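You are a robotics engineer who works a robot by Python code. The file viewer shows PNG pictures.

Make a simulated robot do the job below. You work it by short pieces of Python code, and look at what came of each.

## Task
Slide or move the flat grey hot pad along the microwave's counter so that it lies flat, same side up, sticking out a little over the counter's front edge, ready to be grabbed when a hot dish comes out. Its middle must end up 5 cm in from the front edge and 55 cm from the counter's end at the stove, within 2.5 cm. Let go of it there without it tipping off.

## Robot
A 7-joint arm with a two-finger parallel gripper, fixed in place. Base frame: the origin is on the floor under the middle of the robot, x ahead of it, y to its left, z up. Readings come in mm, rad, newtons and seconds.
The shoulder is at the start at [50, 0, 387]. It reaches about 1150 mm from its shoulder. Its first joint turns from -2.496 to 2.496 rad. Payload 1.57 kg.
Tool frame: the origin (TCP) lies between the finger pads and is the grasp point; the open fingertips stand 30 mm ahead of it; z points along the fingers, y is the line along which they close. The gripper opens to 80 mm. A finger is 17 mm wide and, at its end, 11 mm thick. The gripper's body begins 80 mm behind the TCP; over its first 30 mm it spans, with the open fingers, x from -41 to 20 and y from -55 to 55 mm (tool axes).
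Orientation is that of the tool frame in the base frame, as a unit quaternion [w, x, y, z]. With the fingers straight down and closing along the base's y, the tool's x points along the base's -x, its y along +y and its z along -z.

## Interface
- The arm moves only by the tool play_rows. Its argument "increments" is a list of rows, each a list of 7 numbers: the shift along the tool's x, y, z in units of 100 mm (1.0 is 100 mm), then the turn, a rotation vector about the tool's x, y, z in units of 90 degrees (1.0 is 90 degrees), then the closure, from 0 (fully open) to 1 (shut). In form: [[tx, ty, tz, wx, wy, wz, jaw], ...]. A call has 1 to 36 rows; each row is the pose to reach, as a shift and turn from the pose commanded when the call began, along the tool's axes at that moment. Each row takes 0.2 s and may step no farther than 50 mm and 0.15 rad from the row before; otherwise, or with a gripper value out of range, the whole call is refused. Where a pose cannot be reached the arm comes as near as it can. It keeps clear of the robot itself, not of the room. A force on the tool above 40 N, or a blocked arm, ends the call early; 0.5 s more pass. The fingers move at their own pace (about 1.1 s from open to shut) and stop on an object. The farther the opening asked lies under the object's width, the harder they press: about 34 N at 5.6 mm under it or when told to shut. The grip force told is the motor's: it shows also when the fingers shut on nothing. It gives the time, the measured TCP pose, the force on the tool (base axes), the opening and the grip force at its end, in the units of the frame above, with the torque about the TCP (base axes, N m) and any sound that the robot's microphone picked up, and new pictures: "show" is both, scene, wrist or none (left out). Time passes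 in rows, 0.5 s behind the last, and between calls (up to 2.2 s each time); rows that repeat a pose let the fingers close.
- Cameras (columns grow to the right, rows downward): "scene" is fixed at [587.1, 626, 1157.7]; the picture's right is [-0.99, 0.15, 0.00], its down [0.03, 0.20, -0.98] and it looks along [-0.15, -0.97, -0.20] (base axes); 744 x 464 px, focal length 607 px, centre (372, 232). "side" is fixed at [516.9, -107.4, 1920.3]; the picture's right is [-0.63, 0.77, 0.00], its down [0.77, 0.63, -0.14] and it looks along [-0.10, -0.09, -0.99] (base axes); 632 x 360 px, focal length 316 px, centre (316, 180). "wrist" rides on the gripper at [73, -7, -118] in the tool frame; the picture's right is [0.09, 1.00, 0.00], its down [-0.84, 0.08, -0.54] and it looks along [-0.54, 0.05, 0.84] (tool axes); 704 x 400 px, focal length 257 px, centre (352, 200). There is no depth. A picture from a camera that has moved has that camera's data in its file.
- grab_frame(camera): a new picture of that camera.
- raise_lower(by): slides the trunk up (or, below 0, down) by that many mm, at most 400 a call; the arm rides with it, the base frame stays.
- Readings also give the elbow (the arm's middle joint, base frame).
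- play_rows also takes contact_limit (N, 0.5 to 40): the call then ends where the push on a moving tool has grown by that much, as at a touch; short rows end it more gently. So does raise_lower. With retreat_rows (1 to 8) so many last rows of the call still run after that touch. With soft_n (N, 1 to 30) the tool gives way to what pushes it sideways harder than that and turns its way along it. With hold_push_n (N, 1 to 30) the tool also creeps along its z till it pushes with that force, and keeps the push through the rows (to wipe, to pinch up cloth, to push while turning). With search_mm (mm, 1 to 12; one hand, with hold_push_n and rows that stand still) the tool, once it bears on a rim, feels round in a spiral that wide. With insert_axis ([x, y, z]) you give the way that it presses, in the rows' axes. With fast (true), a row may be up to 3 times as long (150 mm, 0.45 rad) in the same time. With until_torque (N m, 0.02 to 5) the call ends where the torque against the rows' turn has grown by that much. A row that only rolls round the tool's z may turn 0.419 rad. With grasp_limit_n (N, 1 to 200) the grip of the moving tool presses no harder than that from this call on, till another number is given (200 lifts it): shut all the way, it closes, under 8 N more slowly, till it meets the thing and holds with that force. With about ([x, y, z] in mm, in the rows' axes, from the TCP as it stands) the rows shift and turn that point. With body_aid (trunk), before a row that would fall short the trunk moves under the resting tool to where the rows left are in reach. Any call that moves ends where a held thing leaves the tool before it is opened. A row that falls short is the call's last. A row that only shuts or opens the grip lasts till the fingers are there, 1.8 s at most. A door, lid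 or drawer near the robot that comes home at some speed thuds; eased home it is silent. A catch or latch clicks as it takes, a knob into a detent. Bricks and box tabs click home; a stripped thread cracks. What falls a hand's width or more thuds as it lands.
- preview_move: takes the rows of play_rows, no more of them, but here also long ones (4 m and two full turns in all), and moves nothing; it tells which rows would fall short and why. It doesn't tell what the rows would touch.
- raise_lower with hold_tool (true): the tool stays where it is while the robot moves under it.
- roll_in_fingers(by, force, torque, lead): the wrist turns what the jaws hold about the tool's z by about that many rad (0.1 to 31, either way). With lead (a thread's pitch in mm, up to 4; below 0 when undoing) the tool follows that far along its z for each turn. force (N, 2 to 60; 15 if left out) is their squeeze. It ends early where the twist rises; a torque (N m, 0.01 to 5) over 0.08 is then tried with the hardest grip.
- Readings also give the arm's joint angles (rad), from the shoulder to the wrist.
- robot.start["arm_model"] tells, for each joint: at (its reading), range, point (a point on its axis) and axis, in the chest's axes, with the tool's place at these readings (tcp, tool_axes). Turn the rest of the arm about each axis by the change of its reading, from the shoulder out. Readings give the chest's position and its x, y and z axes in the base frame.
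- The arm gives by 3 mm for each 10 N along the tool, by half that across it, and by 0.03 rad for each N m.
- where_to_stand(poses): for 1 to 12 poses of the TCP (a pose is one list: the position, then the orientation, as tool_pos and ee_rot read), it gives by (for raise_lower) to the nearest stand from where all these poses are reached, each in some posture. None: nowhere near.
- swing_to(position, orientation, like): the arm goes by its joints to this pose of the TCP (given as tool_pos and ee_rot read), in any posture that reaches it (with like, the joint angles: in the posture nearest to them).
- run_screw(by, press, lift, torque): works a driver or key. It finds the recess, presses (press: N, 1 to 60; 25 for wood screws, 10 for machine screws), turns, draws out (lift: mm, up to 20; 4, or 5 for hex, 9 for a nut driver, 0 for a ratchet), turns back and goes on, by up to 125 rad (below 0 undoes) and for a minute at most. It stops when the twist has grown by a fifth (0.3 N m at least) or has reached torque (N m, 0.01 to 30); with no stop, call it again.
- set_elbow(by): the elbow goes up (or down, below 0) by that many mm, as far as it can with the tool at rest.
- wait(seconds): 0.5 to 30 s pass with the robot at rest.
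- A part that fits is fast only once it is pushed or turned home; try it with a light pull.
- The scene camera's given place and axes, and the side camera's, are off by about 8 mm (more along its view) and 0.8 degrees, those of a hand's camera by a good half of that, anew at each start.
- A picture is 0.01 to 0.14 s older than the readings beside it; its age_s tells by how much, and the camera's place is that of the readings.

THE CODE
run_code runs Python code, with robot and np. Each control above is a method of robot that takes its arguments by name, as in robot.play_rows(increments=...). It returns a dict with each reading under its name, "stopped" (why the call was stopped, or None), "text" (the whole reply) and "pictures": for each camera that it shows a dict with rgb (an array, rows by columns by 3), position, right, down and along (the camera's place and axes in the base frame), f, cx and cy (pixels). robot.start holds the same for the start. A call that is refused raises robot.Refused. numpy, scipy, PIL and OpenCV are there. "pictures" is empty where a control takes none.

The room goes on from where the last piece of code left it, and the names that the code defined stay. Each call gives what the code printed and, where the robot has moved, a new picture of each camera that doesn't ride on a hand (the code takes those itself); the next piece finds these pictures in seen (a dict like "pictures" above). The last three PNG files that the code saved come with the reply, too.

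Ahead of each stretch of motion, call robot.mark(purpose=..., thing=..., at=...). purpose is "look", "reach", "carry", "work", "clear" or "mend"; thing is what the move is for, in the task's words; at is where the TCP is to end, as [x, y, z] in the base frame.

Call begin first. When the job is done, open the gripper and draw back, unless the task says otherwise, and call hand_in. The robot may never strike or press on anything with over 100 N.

Request:
begin()

```text
The code runs in /workdir/runs/start0.
time: 0.0
tool_pos: [388.1, 73.0, 739.4]
ee_rot: [0.0, 0.0, 1.0, 0.001]
ft_force: [-0.5, 0.2, 0.9]
torque: [-0.05, 0.01, 0.06]
width: 79.8
finger_force: 0.1
joint angles: [-0.145, -0.016, -0.058, 0.337, 0.105, 0.614, 0.168]
elbow: [151.4, 47.2, 996.4]
trunk travel left (down, up): [-107.0, 103.0]
chest position: [-0.2, -6.1, 473.5]
chest axes: [[1.0, 0.0, -0.0004], [0.0, 0.9999, 0.0134], [0.0004, -0.0134, 0.9999]]
at 0 s; pictures: scene, side
```

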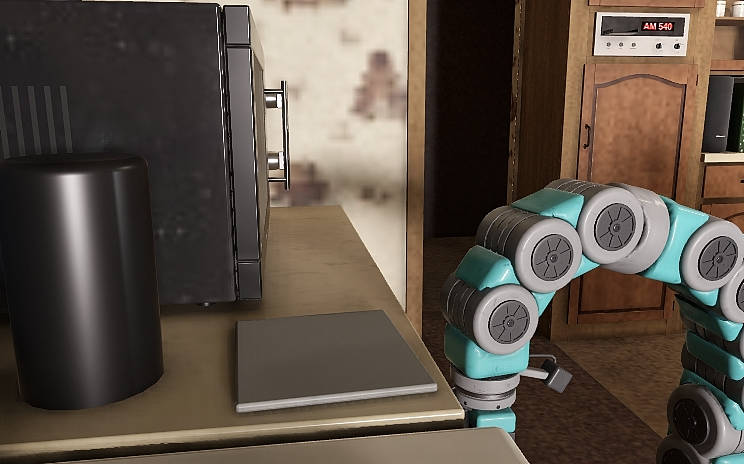

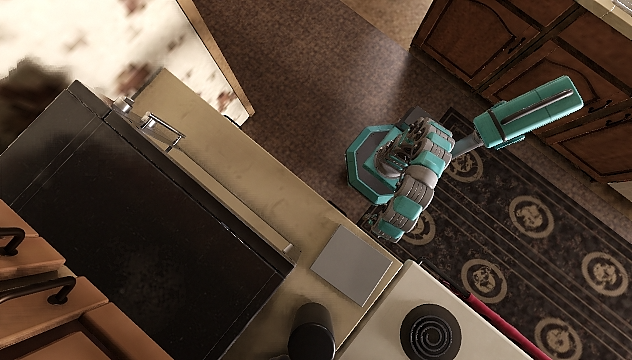

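```python
from PIL import Image
import cv2
S=robot.start
print({k:v for k,v in S.items() if k not in('pictures',)})
for k,p in S['pictures'].items():
    print(k,{a:b for a,b in p.items() if a!='rgb'})
w=robot.grab_frame(camera='wrist')
print(w['text'])
for k,p in w['pictures'].items():
    print(k,{a:b for a,b in p.items() if a!='rgb'})
def save(p,name,s=2,box=None):
    im=Image.fromarray(np.asarray(p['rgb']).astype(np.uint8))
    if box: im=im.crop(box)
    im=im.resize((int(im.width*s),int(im.height*s)),Image.LANCZOS); im.save(name)
save(S['pictures']['scene'],'sc.png');save(S['pictures']['side'],'si.png',2.5);save(w['pictures']['wrist'],'w.png')
```

```text
{'stopped': None, 'text': 'time: 0.0\ntool_pos: [388.1, 73.0, 739.4]\nee_rot: [0.0, 0.0, 1.0, 0.001]\nft_force: [-0.5, 0.2, 0.9]\ntorque: [-0.05, 0.01, 0.06]\nwidth: 79.8\nfinger_force: 0.1\njoint angles: [-0.145, -0.016, -0.058, 0.337, 0.105, 0.614, 0.168]\nelbow: [151.4, 47.2, 996.4]\ntrunk travel left (down, up): [-107.0, 103.0]\nchest position: [-0.2, -6.1, 473.5]\nchest axes: [[1.0, 0.0, -0.0004], [0.0, 0.9999, 0.0134], [0.0004, -0.0134, 0.9999]]', 'time': 0.0, 'tool_pos': [388.1, 73.0, 739.4], 'ee_rot': [0.0, 0.0, 1.0, 0.001], 'ft_force': [-0.5, 0.2, 0.9], 'torque': [-0.05, 0.01, 0.06], 'width': 79.8, 'finger_force': 0.1, 'joint angles': [-0.145, -0.016, -0.058, 0.337, 0.105, 0.614, 0.168], 'elbow': [151.4, 47.2, 996.4], 'trunk travel left (down, up)': [-107.0, 103.0], 'chest position': [-0.2, -6.1, 473.5], 'chest axes': [[1.0, 0.0, -0.0004], [0.0, 0.9999, 0.0134], [0.0004, -0.0134, 0.9999]], 'arm_model': {'at': [-0.14504, -0.01641, -0.05672, 0.33755, 0.10472, 0.61366, 0.16685], 'range': [[-2.46091, 2.46091], [-0.41888, 0.64577], [-0.62832, 0.62832], [-0.29671, 0.64577], [-2.86234, 2.86234], [-0.68068, 0.68068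], [-3.00197, 3.00197]], 'point': [[49.8, 5.2, -86.8], [46.2, 7.7, 142.1], [38.6, 12.7, 285.7], [151.6, 59.2, 523.9], [220.0, 71.3, 542.9], [387.8, 97.9, 476.1], [387.8, 96.3, 416.1]], 'axis': [[0.0004, -0.0134, -0.9999], [-0.4335, 2.9682, -0.0401], [1.9766, 0.29, 0.0954], [-0.552, 3.9293, -0.5057], [0.9501, 0.1674, 0.2634], [-0.4996, 2.9571, -0.0771], [0.0007, -0.0259, -0.9997]], 'slides': [False, False, False, False, False, False, False], 'tcp': [388.0, 92.3, 261.2], 'tool_axes': [[-1.0, -0.0005, -0.0007], [-0.0005, 0.9997, -0.0259], [0.0007, -0.0259, -0.9997]]}}
scene {'position': array([ 587.1,  626. , 1157.7]), 'right': array([-0.988 ,  0.1545,  0.    ]), 'down': array([ 0.031 ,  0.1984, -0.9796]), 'along': array([-0.1514, -0.9679, -0.2008]), 'f': 606.6, 'cx': 372.0, 'cy': 232.0, 'age_s': 0.032}
wrist {'position': array([315.1,  65.2, 855.3]), 'right': array([-9.220e-02,  9.957e-01,  4.000e-04]), 'down': array([0.8362, 0.0771, 0.5429]), 'along': array([ 0.5406,  0.0505, -0.8398]), 'f': 257.0, 'cx': 352.0, 'cy': 200.0, 'age_s': 0.056}
side {'position': array([ 516.9, -107.4, 1920.3]), 'right': array([-0.6346,  0.7729,  0.    ]), 'down': array([ 0.7657,  0.6287, -0.1358]), 'along': array([-0.105 , -0.0862, -0.9907]), 'f': 315.6, 'cx': 316.0, 'cy': 180.0, 'age_s': 0.051}
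taken
wrist {'position': array([315.1,  65.2, 855.3]), 'right': array([-9.220e-02,  9.957e-01,  4.000e-04]), 'down': array([0.8362, 0.0771, 0.5429]), 'along': array([ 0.5406,  0.0505, -0.8398]), 'f': 257.0, 'cx': 352.0, 'cy': 200.0, 'age_s': 0.056}
at 0 s; pictures: sc.png, si.png, w.png
```

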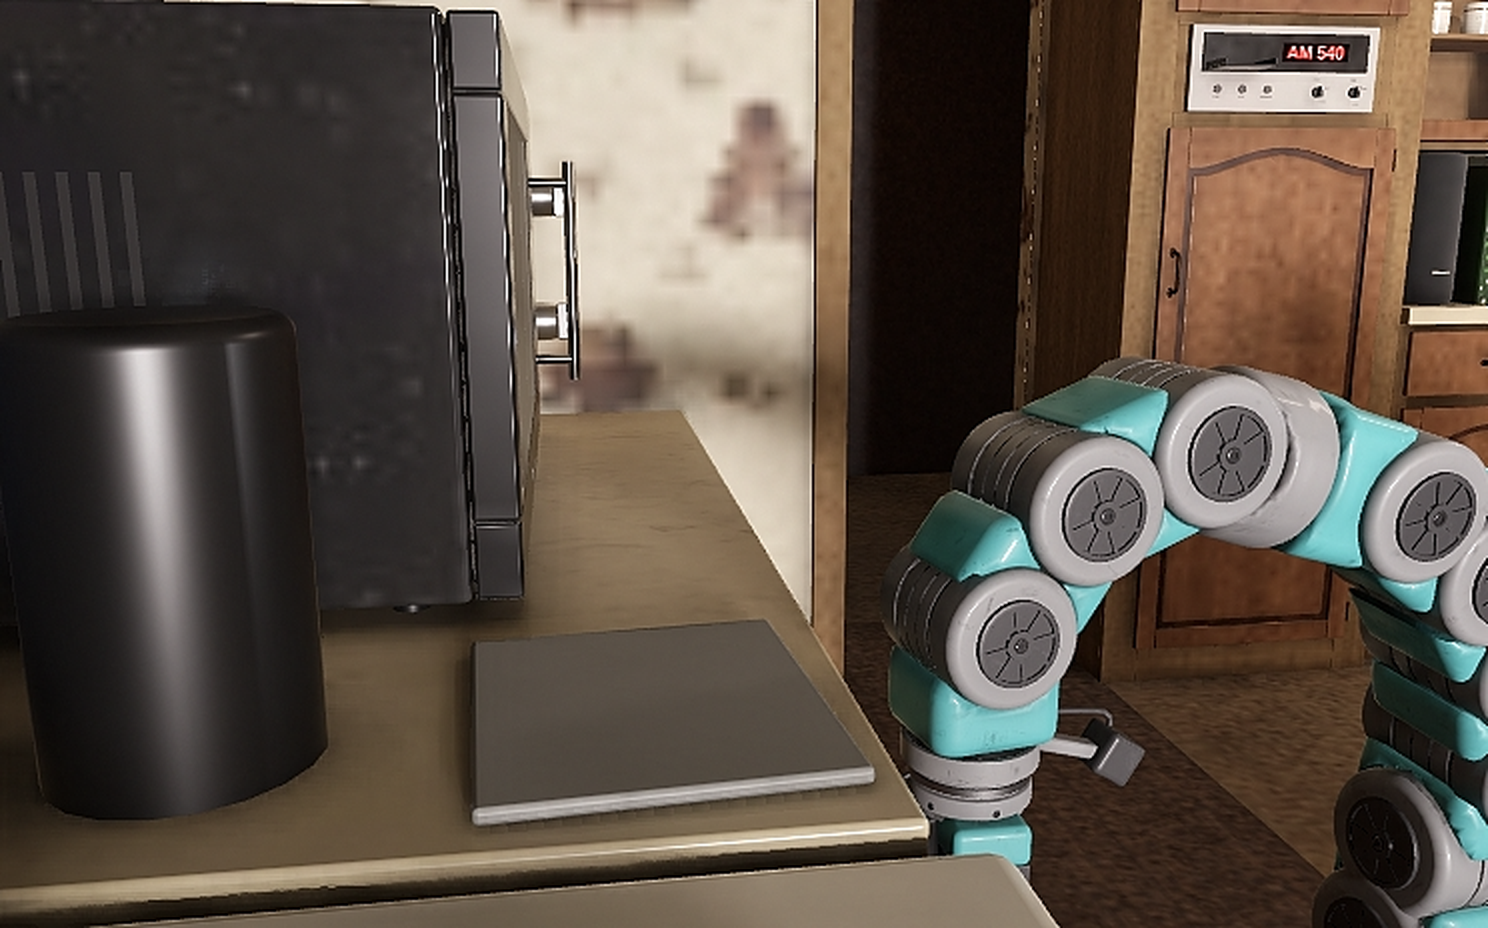

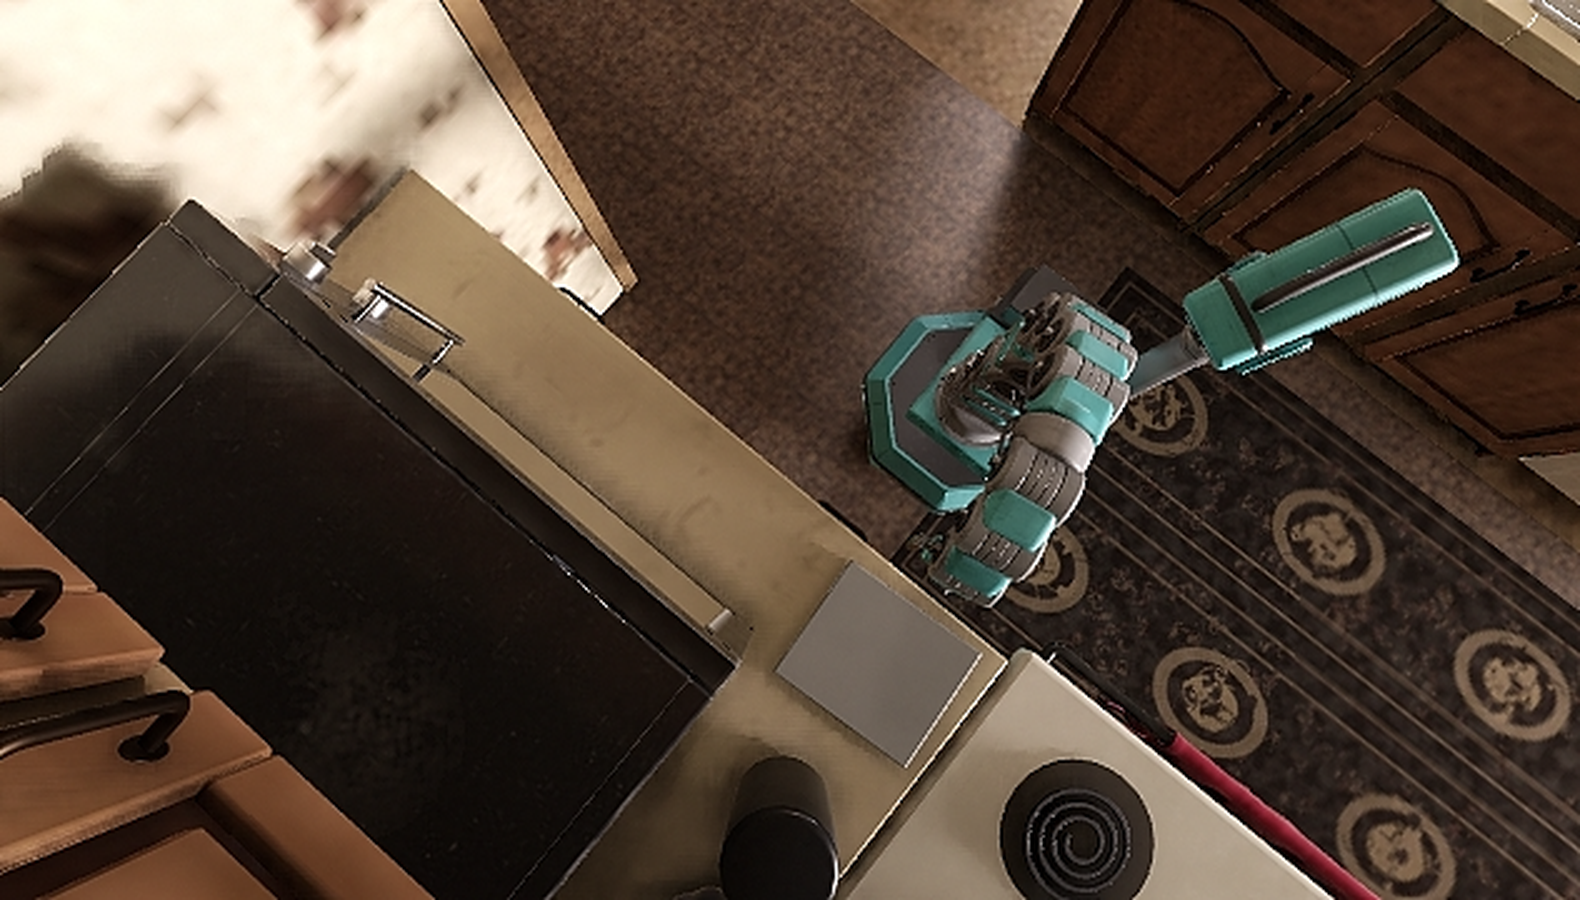

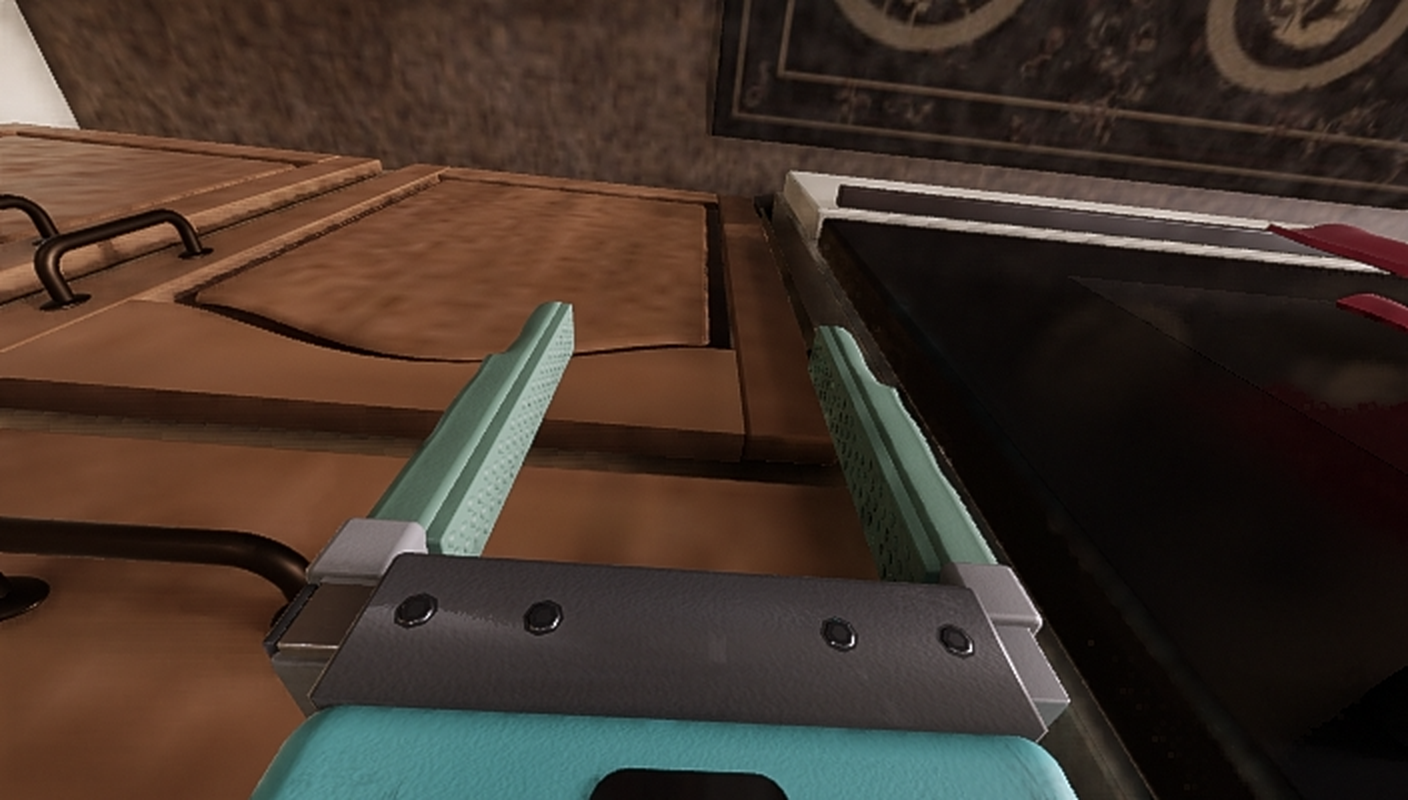

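```python
sc=S['pictures']['scene'];si=S['pictures']['side']
def ray(p,u,v):
    d=np.array(p['along'])+np.array(p['right'])*(u-p['cx'])/p['f']+np.array(p['down'])*(v-p['cy'])/p['f']
    return np.array(p['position'],float),d/np.linalg.norm(d)
def onz(p,u,v,z):
    o,d=ray(p,u,v);return o+d*(z-o[2])/d[2]
def tri(*obs):
    A=np.zeros((3,3));b=np.zeros(3);R=[]
    for p,u,v in obs:
        o,d=ray(p,u,v);M=np.eye(3)-np.outer(d,d);A+=M;b+=M@o;R.append((o,M))
    x=np.linalg.solve(A,b);return x,[np.linalg.norm(M@(x-o)) for o,M in R]
def proj(p,X):
    d=np.array(X,float)-p['position'];z=d@p['along'];return np.array([p['cx']+p['f']*(d@p['right'])/z,p['cy']+p['f']*(d@p['down'])/z])
save(sc,'a.png',5,(220,290,500,450));save(si,'b.png',8,(290,200,440,340));save(si,'c.png',6,(90,40,290,170))
```

```text
at 0 s; pictures: a.png, b.png, c.png
```

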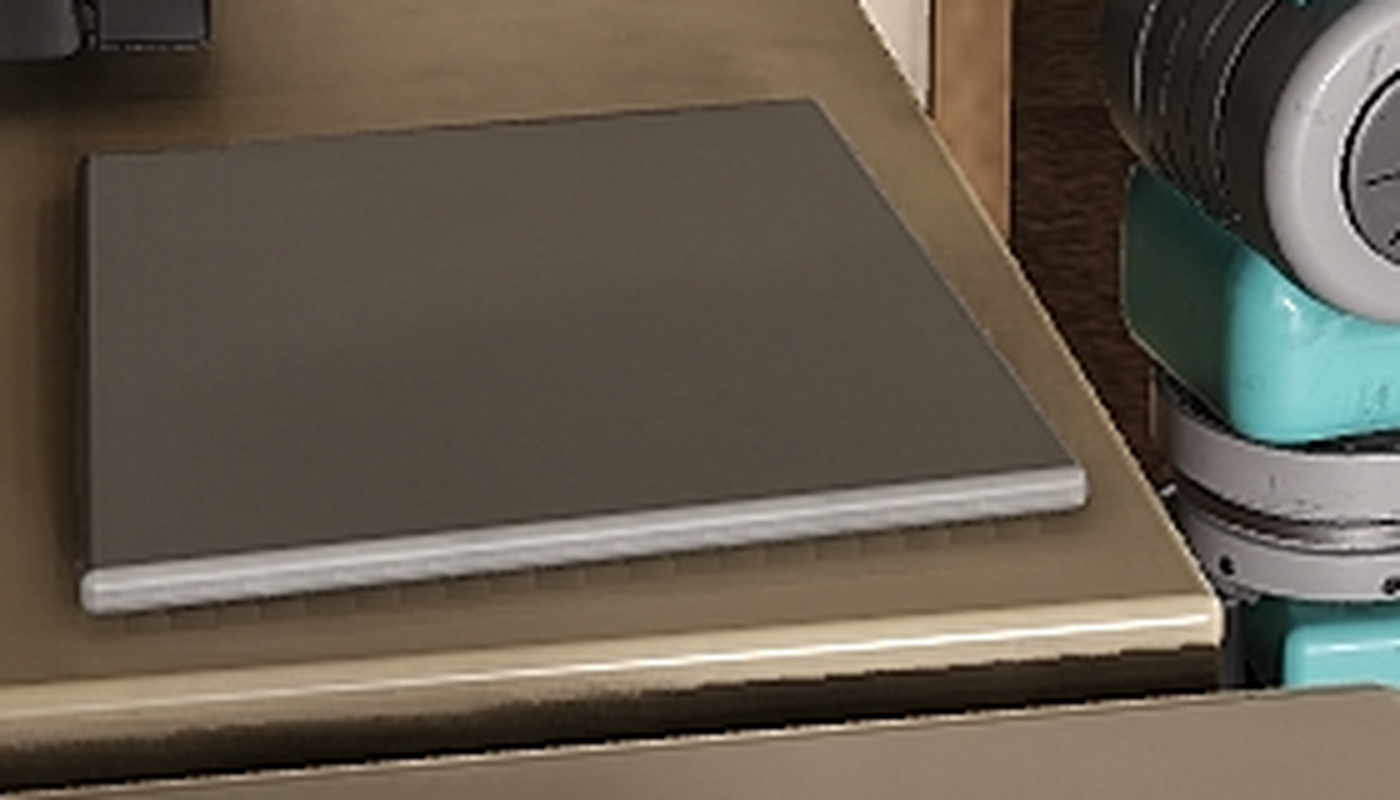

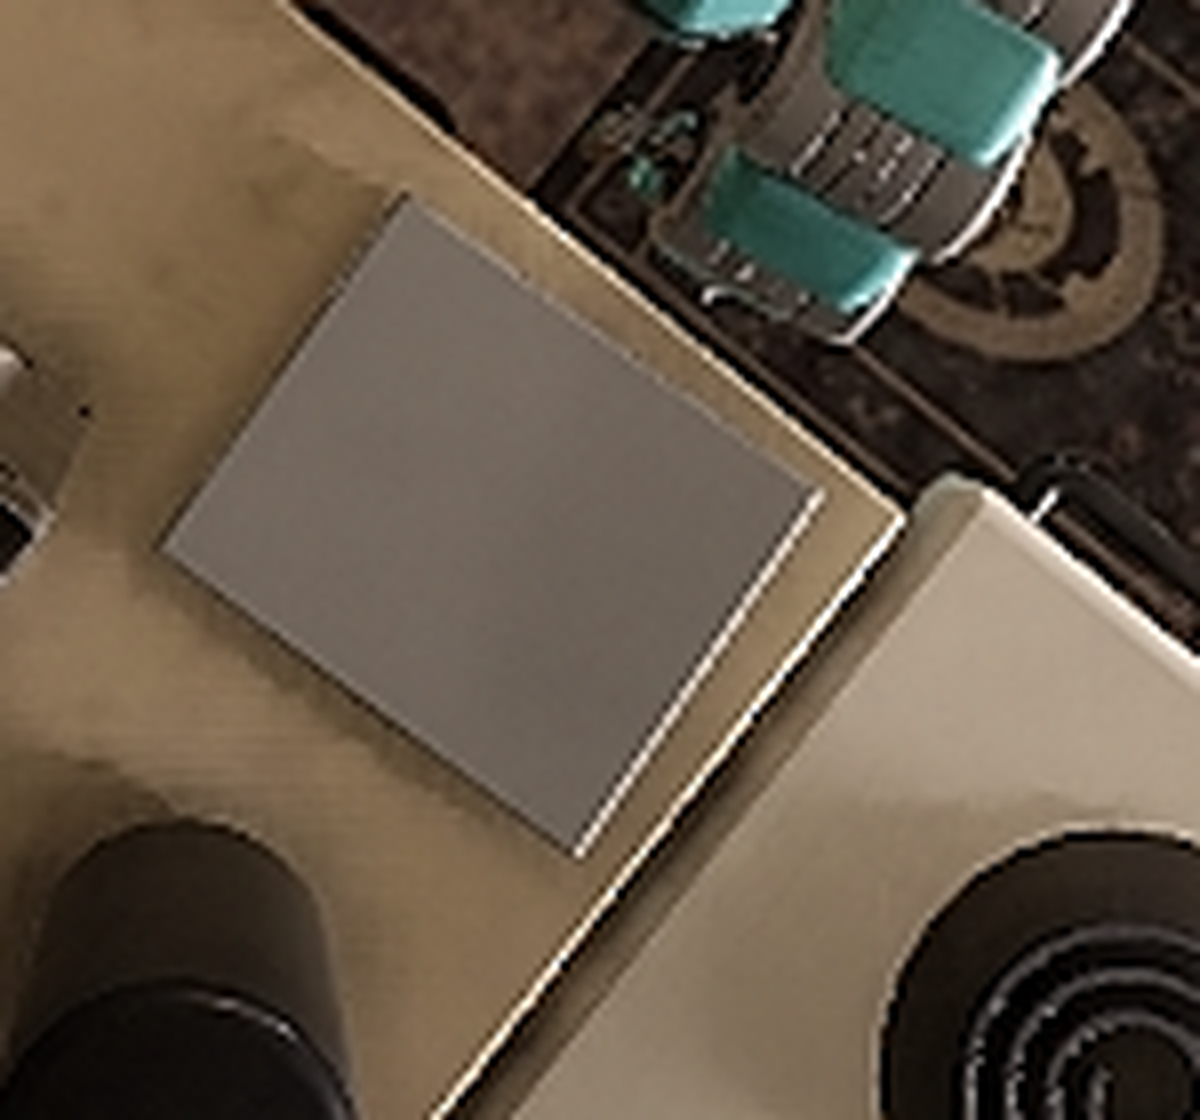

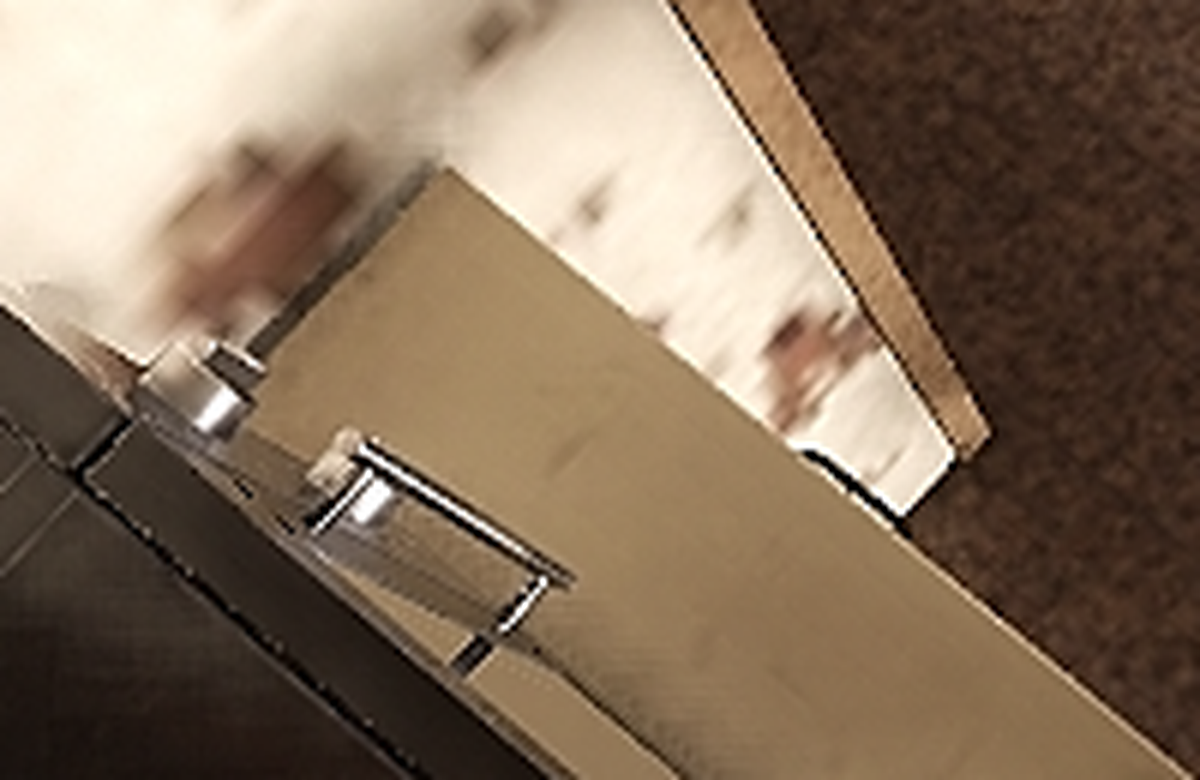

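```python
np.set_printoptions(precision=3,suppress=True)
pts={'pad_fb':((237.6,321),(310.25,268.4)),'pad_ff':((383.6,309.6),(341,224.1)),'pad_nf':((437.2,383.2),(393,261.5)),'pad_nb':((236.8,404.4),(362.5,307.1)),
'c_near':((464,411),(403.1,265)),'c_far':((340.5,205),(164.5,67.8)),
'h_top':((284,81),(90+357/6,40+448/6)),'h_bot':((287.5,189),(90+575/6,40+582/6)),'mw_topcorner':((249,6),(735/2.5,665/2.5)),'mw_botcorner':((262,299),(290+90/8,200+415/8))}
for k,(a,b) in pts.items():
    x,r=tri((sc,*a),(si,*b));print(k,x,np.round(r,1), onz(sc,*a,920),onz(si,*b,920))
```

```text
pad_fb [635.053 -33.931 923.933] [0.9 0.9] [636.811 -45.32  920.   ] [634.59  -33.678 920.   ]
pad_ff [468.785 -45.318 924.688] [0.5 0.5] [465.867 -58.831 920.   ] [469.073 -45.109 920.   ]
pad_nf [455.907 150.155 922.91 ] [0.6 0.6] [453.623 144.246 920.   ] [456.345 150.753 920.   ]
pad_nb [623.55  160.932 921.932] [1.7 1.7] [625.6   156.785 920.   ] [622.027 161.356 920.   ]
c_near [442.902 183.679 913.111] [1.6 1.6] [445.365 196.121 920.   ] [444.927 181.249 920.   ]
c_far [ 438.935 -825.451  926.021] [1.4 1.4] [ 433.66  -863.056  920.   ] [ 439.858 -829.94   920.   ]
h_top [ 569.324 -569.696 1207.24 ] [0.4 0.4] [ 674.266 6366.653  920.   ] [ 590.977 -755.957  920.   ]
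h_bot [ 567.256 -571.438 1000.897] [0.8 0.8] [  558.205 -1189.85    920.   ] [ 570.825 -612.218  920.   ]
mw_topcorner [ 611.455  -87.503 1266.773] [0.5 0.5] [ 532.968 2179.815  920.   ] [660.844 -76.992 920.   ]
mw_botcorner [611.337 -87.218 931.57 ] [1.4 1.4] [ 611.091 -123.261  920.   ] [613.873 -86.977 920.   ]
at 0 s; pictures: none, as the robot has not moved
```

```python
from scipy.spatial.transform import Rotation as Rot, Slerp
def q2R(q): return Rot.from_quat([q[1],q[2],q[3],q[0]])
def R2q(R):
    q=R.as_quat();return [float(q[3]),float(q[0]),float(q[1]),float(q[2])]
Rdown=q2R([0,0,1,0])
def lean(deg,yaw=0): # fingers pointing forward (+x) by deg
    return Rot.from_euler('z',yaw,degrees=True)*Rot.from_euler('y',-deg,degrees=True)*Rdown
print(lean(20).as_matrix())
for L in (0,10,20,30):
    q=R2q(lean(L));z=lean(L).as_matrix()[:,2]
    tips=[[545,58,960],[545,58,921],[495,0,921],[492,-367,921],[492,-367,980]]
    poses=[list(map(float,np.array(t)-30*z))+q for t in tips]
    try:
        r=robot.where_to_stand(poses=poses);print(L,r['text'])
    except Exception as e: print(L,e)
```

```text
[[-0.94   0.     0.342]
 [ 0.     1.     0.   ]
 [-0.342  0.    -0.94 ]]
0 by: None
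10 by: None
20 by: None
30 by: None
at 0 s; pictures: scene, side
```

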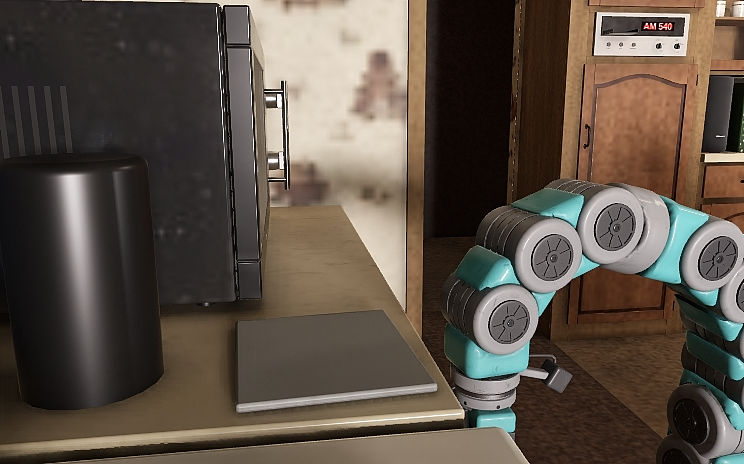

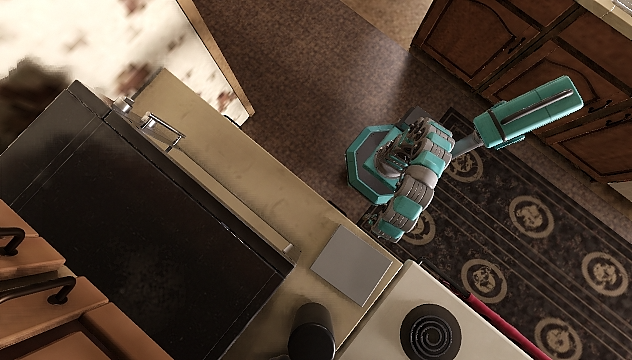

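```python
import time
def wts(tips,R):
    q=R2q(R);z=R.as_matrix()[:,2]
    poses=[list(map(float,np.array(t)-30*z))+q for t in tips]
    return robot.where_to_stand(poses=poses)['text']
t0=time.time()
for t in ([545,58,921],[545,58,960],[495,0,921],[492,-262,921],[492,-367,921]):
    az=np.degrees(np.arctan2(t[1],t[0]-50))
    print(t,round(az),[ (L,wts([t],lean(L,az))) for L in (0,15,30,40,50,60)],round(time.time()-t0))
```

```text
[545, 58, 921] 7 [(0, 'by: None'), (15, 'by: None'), (30, 'by: 100.0'), (40, 'by: 100.0'), (50, 'by: 100.0'), (60, 'by: 0.0')] 1
[545, 58, 960] 7 [(0, 'by: None'), (15, 'by: None'), (30, 'by: 100.0'), (40, 'by: 100.0'), (50, 'by: 100.0'), (60, 'by: 0.0')] 2
[495, 0, 921] 0 [(0, 'by: None'), (15, 'by: 100.0'), (30, 'by: 100.0'), (40, 'by: 100.0'), (50, 'by: 0.0'), (60, 'by: 0.0')] 3
[492, -262, 921] -31 [(0, 'by: None'), (15, 'by: None'), (30, 'by: 100.0'), (40, 'by: 100.0'), (50, 'by: 100.0'), (60, 'by: 0.0')] 5
[492, -367, 921] -40 [(0, 'by: None'), (15, 'by: None'), (30, 'by: 100.0'), (40, 'by: 100.0'), (50, 'by: 100.0'), (60, 'by: 0.0')] 6
at 0 s; pictures: scene, side
```

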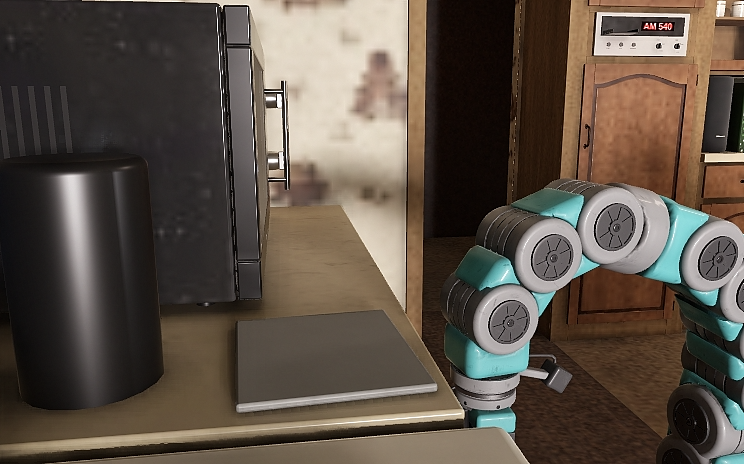

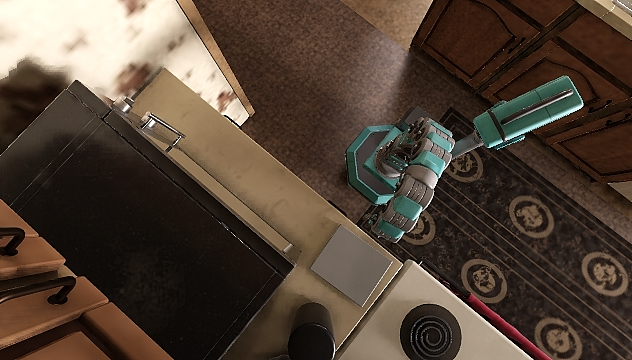

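```python
tips=[[545,58,960],[545,58,918],[495,10,918],[492,-100,918],[492,-200,918],[492,-300,918],[495,-380,918],[470,-367,980]]
for yaw in (0,-10,-20,-30):
    print(yaw,[(L,wts(tips,lean(L,yaw))) for L in (30,35,40,45,50)])
# gripper clearance at start
for u,v in [(470,420),(452,385),(443,345),(441,295),(515,420),(572,376),(560,393)]:
    o,d=ray(sc,u,v);print((u,v),o+d*(73-o[1])/d[1])
print(proj(sc,[315.1,65.2,855.3]),proj(sc,[388,73,889.6]),proj(sc,[388,73,949.6]))
```

```text
0 [(30, 'by: None'), (35, 'by: 100.0'), (40, 'by: 100.0'), (45, 'by: 100.0'), (50, 'by: 100.0')]
-10 [(30, 'by: None'), (35, 'by: 100.0'), (40, 'by: 100.0'), (45, 'by: 100.0'), (50, 'by: 100.0')]
-20 [(30, 'by: 100.0'), (35, 'by: 100.0'), (40, 'by: 100.0'), (45, 'by: 100.0'), (50, 'by: 100.0')]
-30 [(30, 'by: 100.0'), (35, 'by: 100.0'), (40, 'by: None'), (45, 'by: 0.0'), (50, 'by: 100.0')]
(470, 420) [398.003  73.    841.251]
(452, 385) [418.343  73.    881.731]
(443, 345) [428.827  73.    925.51 ]
(441, 295) [432.116  73.    977.749]
(515, 420) [348.923  73.    837.082]
(572, 376) [288.438  73.    882.208]
(560, 393) [300.591  73.    863.909]
[543.331 398.103] [481.003 375.751] [483.166 319.884]
at 0 s; pictures: scene, side
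```

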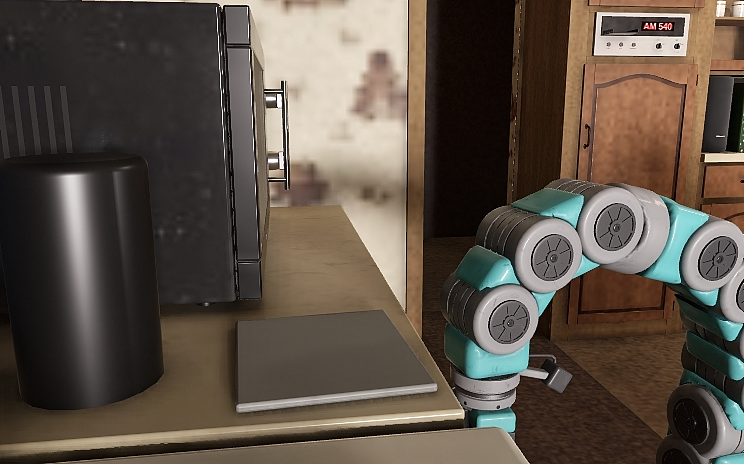

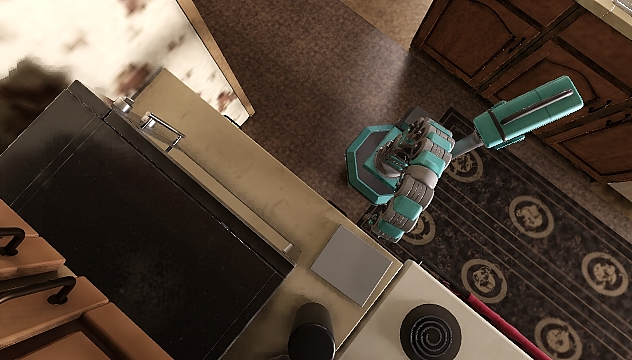

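```python
def rows_from(p0,R0,Ps,Rs,jaw=0.0):
    out=[]
    for P,R in zip(Ps,Rs):
        t=R0.inv().apply(np.array(P)-p0)/100;w=(R0.inv()*R).as_rotvec()/(np.pi/2)
        out.append([*map(float,t),*map(float,w),jaw])
    return out
def ease(n): 
    s=np.arange(1,n+1)/n;return s*s*(3-2*s)
def bez(C,s):
    C=[np.array(c,float) for c in C]
    while len(C)>1: C=[a+(b-a)*s for a,b in zip(C[:-1],C[1:])]
    return C[0]
def sl(R0,R1,s): return R0*Rot.from_rotvec((R0.inv()*R1).as_rotvec()*s)
p0=np.array(S['tool_pos']);R0=q2R(S['ee_rot'])
R1=lean(30,-4);p1=np.array([385,64,890.])
ss=ease(9)
Ps=[bez([p0,[365,70,790],[375,66,850],p1],s) for s in ss];Rs=[sl(R0,R1,s) for s in ss]
for P,R in zip(Ps,Rs): print(P,[ (P+R.apply(c))[[0,2]].round() for c in ([-9,0,30],[-41,55,-80],[-41,55,-110],[-45,0,-150])])
rows1=rows_from(p0,R0,Ps,Rs)
print(robot.preview_move(increments=rows1)['text'])
```

```text
[385.839  72.688 744.638] [array([395., 715.]), array([426., 825.]), array([425., 855.]), array([428., 895.])]
[380.869  71.822 758.947] [array([392., 730.]), array([417., 841.]), array([415., 871.]), array([416., 912.])]
[376.231  70.517 780.139] [array([389., 752.]), array([407., 865.]), array([403., 895.]), array([401., 935.])]
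[374.069  68.943 805.474] [array([389., 778.]), array([398., 892.]), array([392., 922.]), array([386., 962.])]
[374.89   67.328 831.657] [array([392., 806.]), array([392., 920.]), array([383., 949.]), array([373., 988.])]
[377.799  65.907 855.368] [array([397., 831.]), array([388., 945.]), array([377., 973.]), array([ 363., 1011.])]
[381.281  64.847 873.959] [array([403., 851.]), array([386., 964.]), array([373., 991.]), array([ 355., 1028.])]
[383.973  64.213 885.815] [array([406., 864.]), array([385., 976.]), array([ 370., 1002.]), array([ 351., 1039.])]
[385.  64. 890.] [array([408., 869.]), array([384., 980.]), array([ 369., 1006.]), array([ 349., 1042.])]
every row is in reach
at 0 s; pictures: scene, side
```

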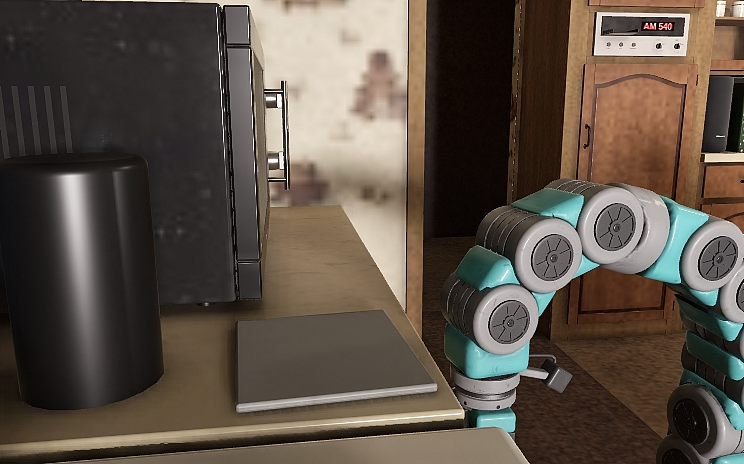

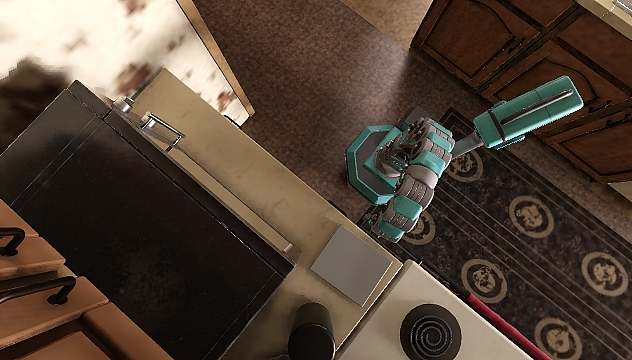

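```python
robot.mark(purpose='reach',thing='grey hot pad',at=[533,59,952])
r=robot.play_rows(increments=rows1,show='wrist');print(r['text']);W1=r['pictures']['wrist'];save(W1,'w1.png')
if not r['stopped']:
    up=min(100,r['trunk travel left (down, up)'][1]-1)
    r=robot.raise_lower(by=up);print(r['text'])
    W2=robot.grab_frame(camera='wrist')['pictures']['wrist'];save(W2,'w2.png')
```

```text
time: 3.5
tool_pos: [385.2, 63.4, 888.5]
ee_rot: [0.259, 0.033, 0.965, -0.01]
ft_force: [-0.1, 0.5, 0.2]
torque: [0.05, 0.02, 0.02]
width: 79.8
finger_force: 0.2
joint angles: [-0.328, -0.08, -0.04, 0.295, -0.129, 0.574, 0.342]
elbow: [42.3, 23.7, 1022.1]
joints allow a turn about the tool's z of: [0.175, -3.84]
trunk travel left (down, up): [-107.0, 103.0]
chest position: [-0.5, -6.2, 473.9]
chest axes: [[1.0, 0.0, 0.0002], [0.0, 0.9999, 0.0135], [-0.0002, -0.0135, 0.9999]]
time: 5.3
tool_pos: [385.2, 64.3, 987.8]
ee_rot: [0.258, 0.033, 0.965, -0.009]
ft_force: [0.3, -0.7, -0.3]
torque: [0.03, -0.01, 0.01]
width: 79.8
finger_force: 0.1
joint angles: [-0.34, -0.08, -0.038, 0.295, -0.138, 0.576, 0.351]
elbow: [43.7, 21.6, 1119.7]
trunk travel left (down, up): [-207.0, 3.0]
chest position: [-0.1, -7.6, 572.6]
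chest axes: [[1.0, 0.0, 0.0003], [0.0, 0.9999, 0.0136], [-0.0003, -0.0136, 0.9999]]
at 5 s; pictures: scene, side, w1.png, w2.png
```

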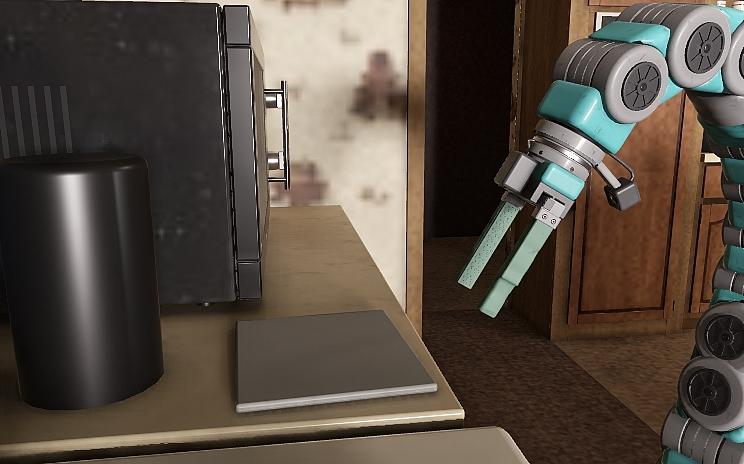

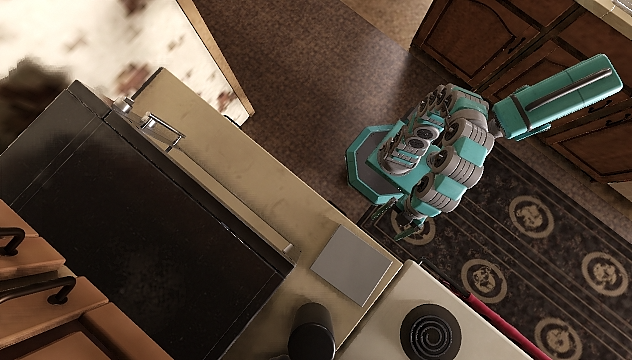

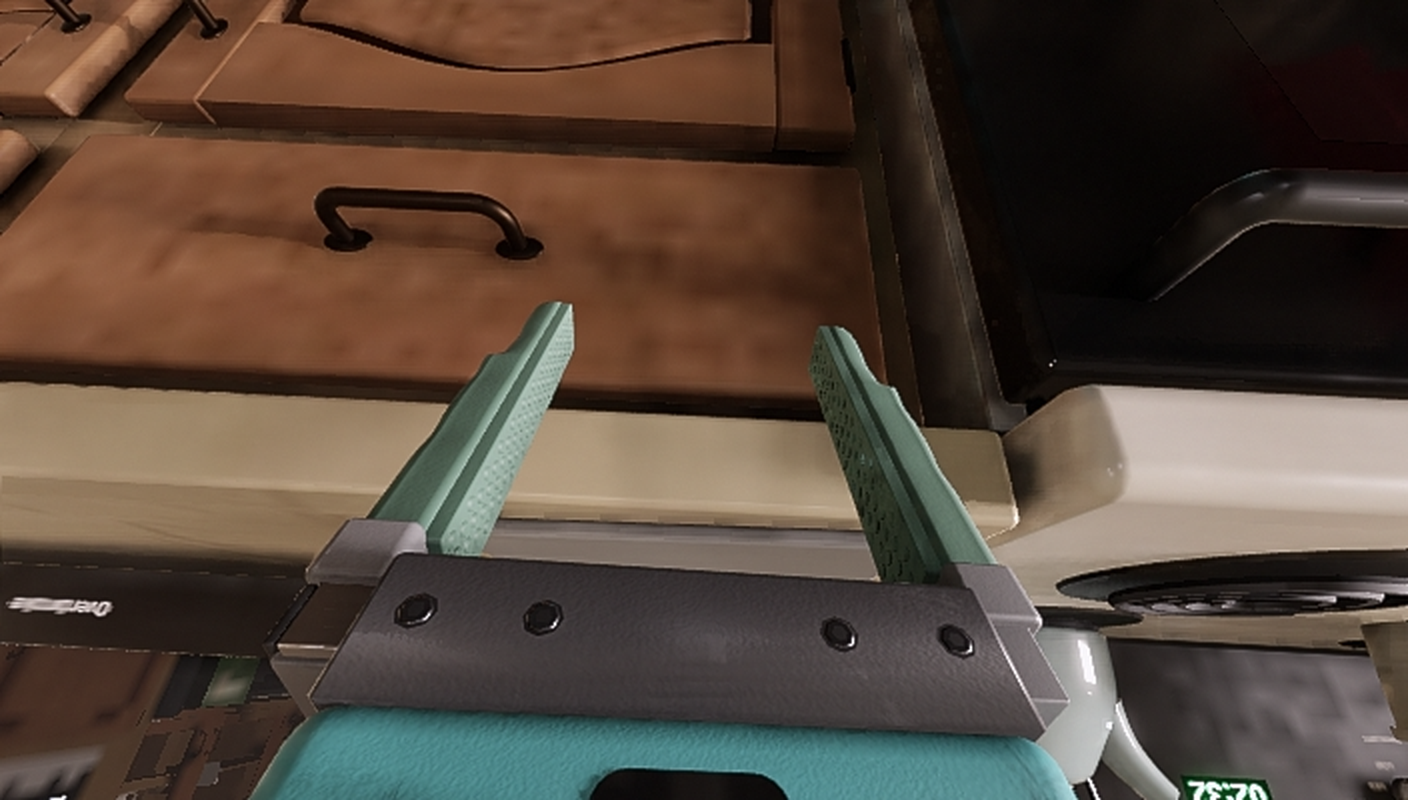

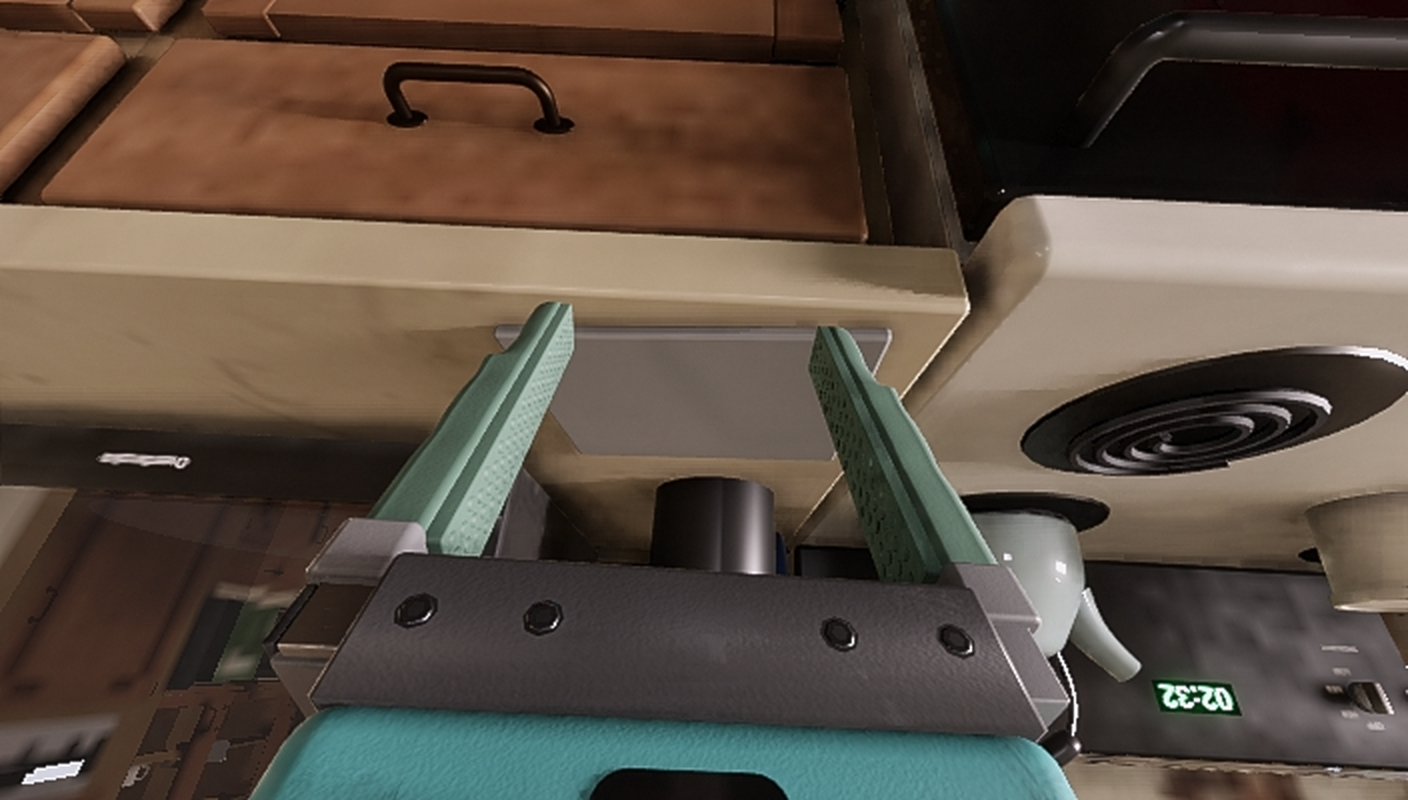

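```python
sc2=seen['scene'];si2=seen['side'];r2=r
save(sc2,'a.png',8,(440,220,560,330));save(W2,'b.png',5,(230,110,510,250));save(W1,'c.png',8,(440,190,560,300))
P2=np.array(r['tool_pos']);Rr2=q2R(r['ee_rot'])
for c in ([8.5,-40,30],[-8.5,-40,30],[8.5,51,30],[-8.5,51,30],[8.5,40,30],[-8.5,40,30],[8.5,-51,30]):
    X=P2+Rr2.apply(c);print(c,(proj(sc2,X)-[440,220])*8,(proj(W2,X)-[230,110])*5)
for k,uv in {'ff':(248,167.5),'nf':(445.5,169),'nb':(416,230),'fb':(290.5,227)}.items(): print(k,onz(W2,*uv,923),tri((W2,*uv),(sc,*pts['pad_'+k][0]),(si,*pts['pad_'+k][1])))
print(tri((W2,484.5,155.5),(W1,509,261)),tri((W2,477.5,125.5),(W1,500,216)))
```

```text
[8.5, -40, 30] [211.649 619.843] [292.802 219.142]
[-8.5, -40, 30] [105.493 562.079] [298.134 341.559]
[8.5, 51, 30] [398.4   859.224] [1020.94  282.47]
[-8.5, 51, 30] [276.425 793.579] [987.015 398.289]
[8.5, 40, 30] [372.759 826.358] [935.066 275.002]
[-8.5, 40, 30] [252.942 761.775] [905.662 391.589]
[8.5, -51, 30] [192.461 595.247] [201.976 211.242]
ff [459.648 -33.608 923.   ] (array([468.646, -42.265, 921.188]), [np.float64(5.801495445741302), np.float64(4.3103549955630935), np.float64(2.9502813064443907)])
nf [447.592 142.954 923.   ] (array([455.162, 147.954, 920.124]), [np.float64(2.9724313623285163), np.float64(1.6731833481948915), np.float64(2.947518216213878)])
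nb [595.642 151.803 923.   ] (array([623.204, 159.474, 916.957]), [np.float64(4.488618800337043), np.float64(4.560674471435564), np.float64(2.7667739583044995)])
fb [608.024 -24.454 923.   ] (array([634.717, -33.183, 918.57 ]), [np.float64(5.680497092388845), np.float64(5.559463616325194), np.float64(0.3910315041125021)])
(array([456.242, 184.83 , 899.651]), [np.float64(0.1784361144294571), np.float64(0.178436114429496)]) (array([455.519, 185.022, 862.841]), [np.float64(0.3758965901932383), np.float64(0.37589659019312194)])
at 5 s; pictures: a.png, b.png, c.png
```

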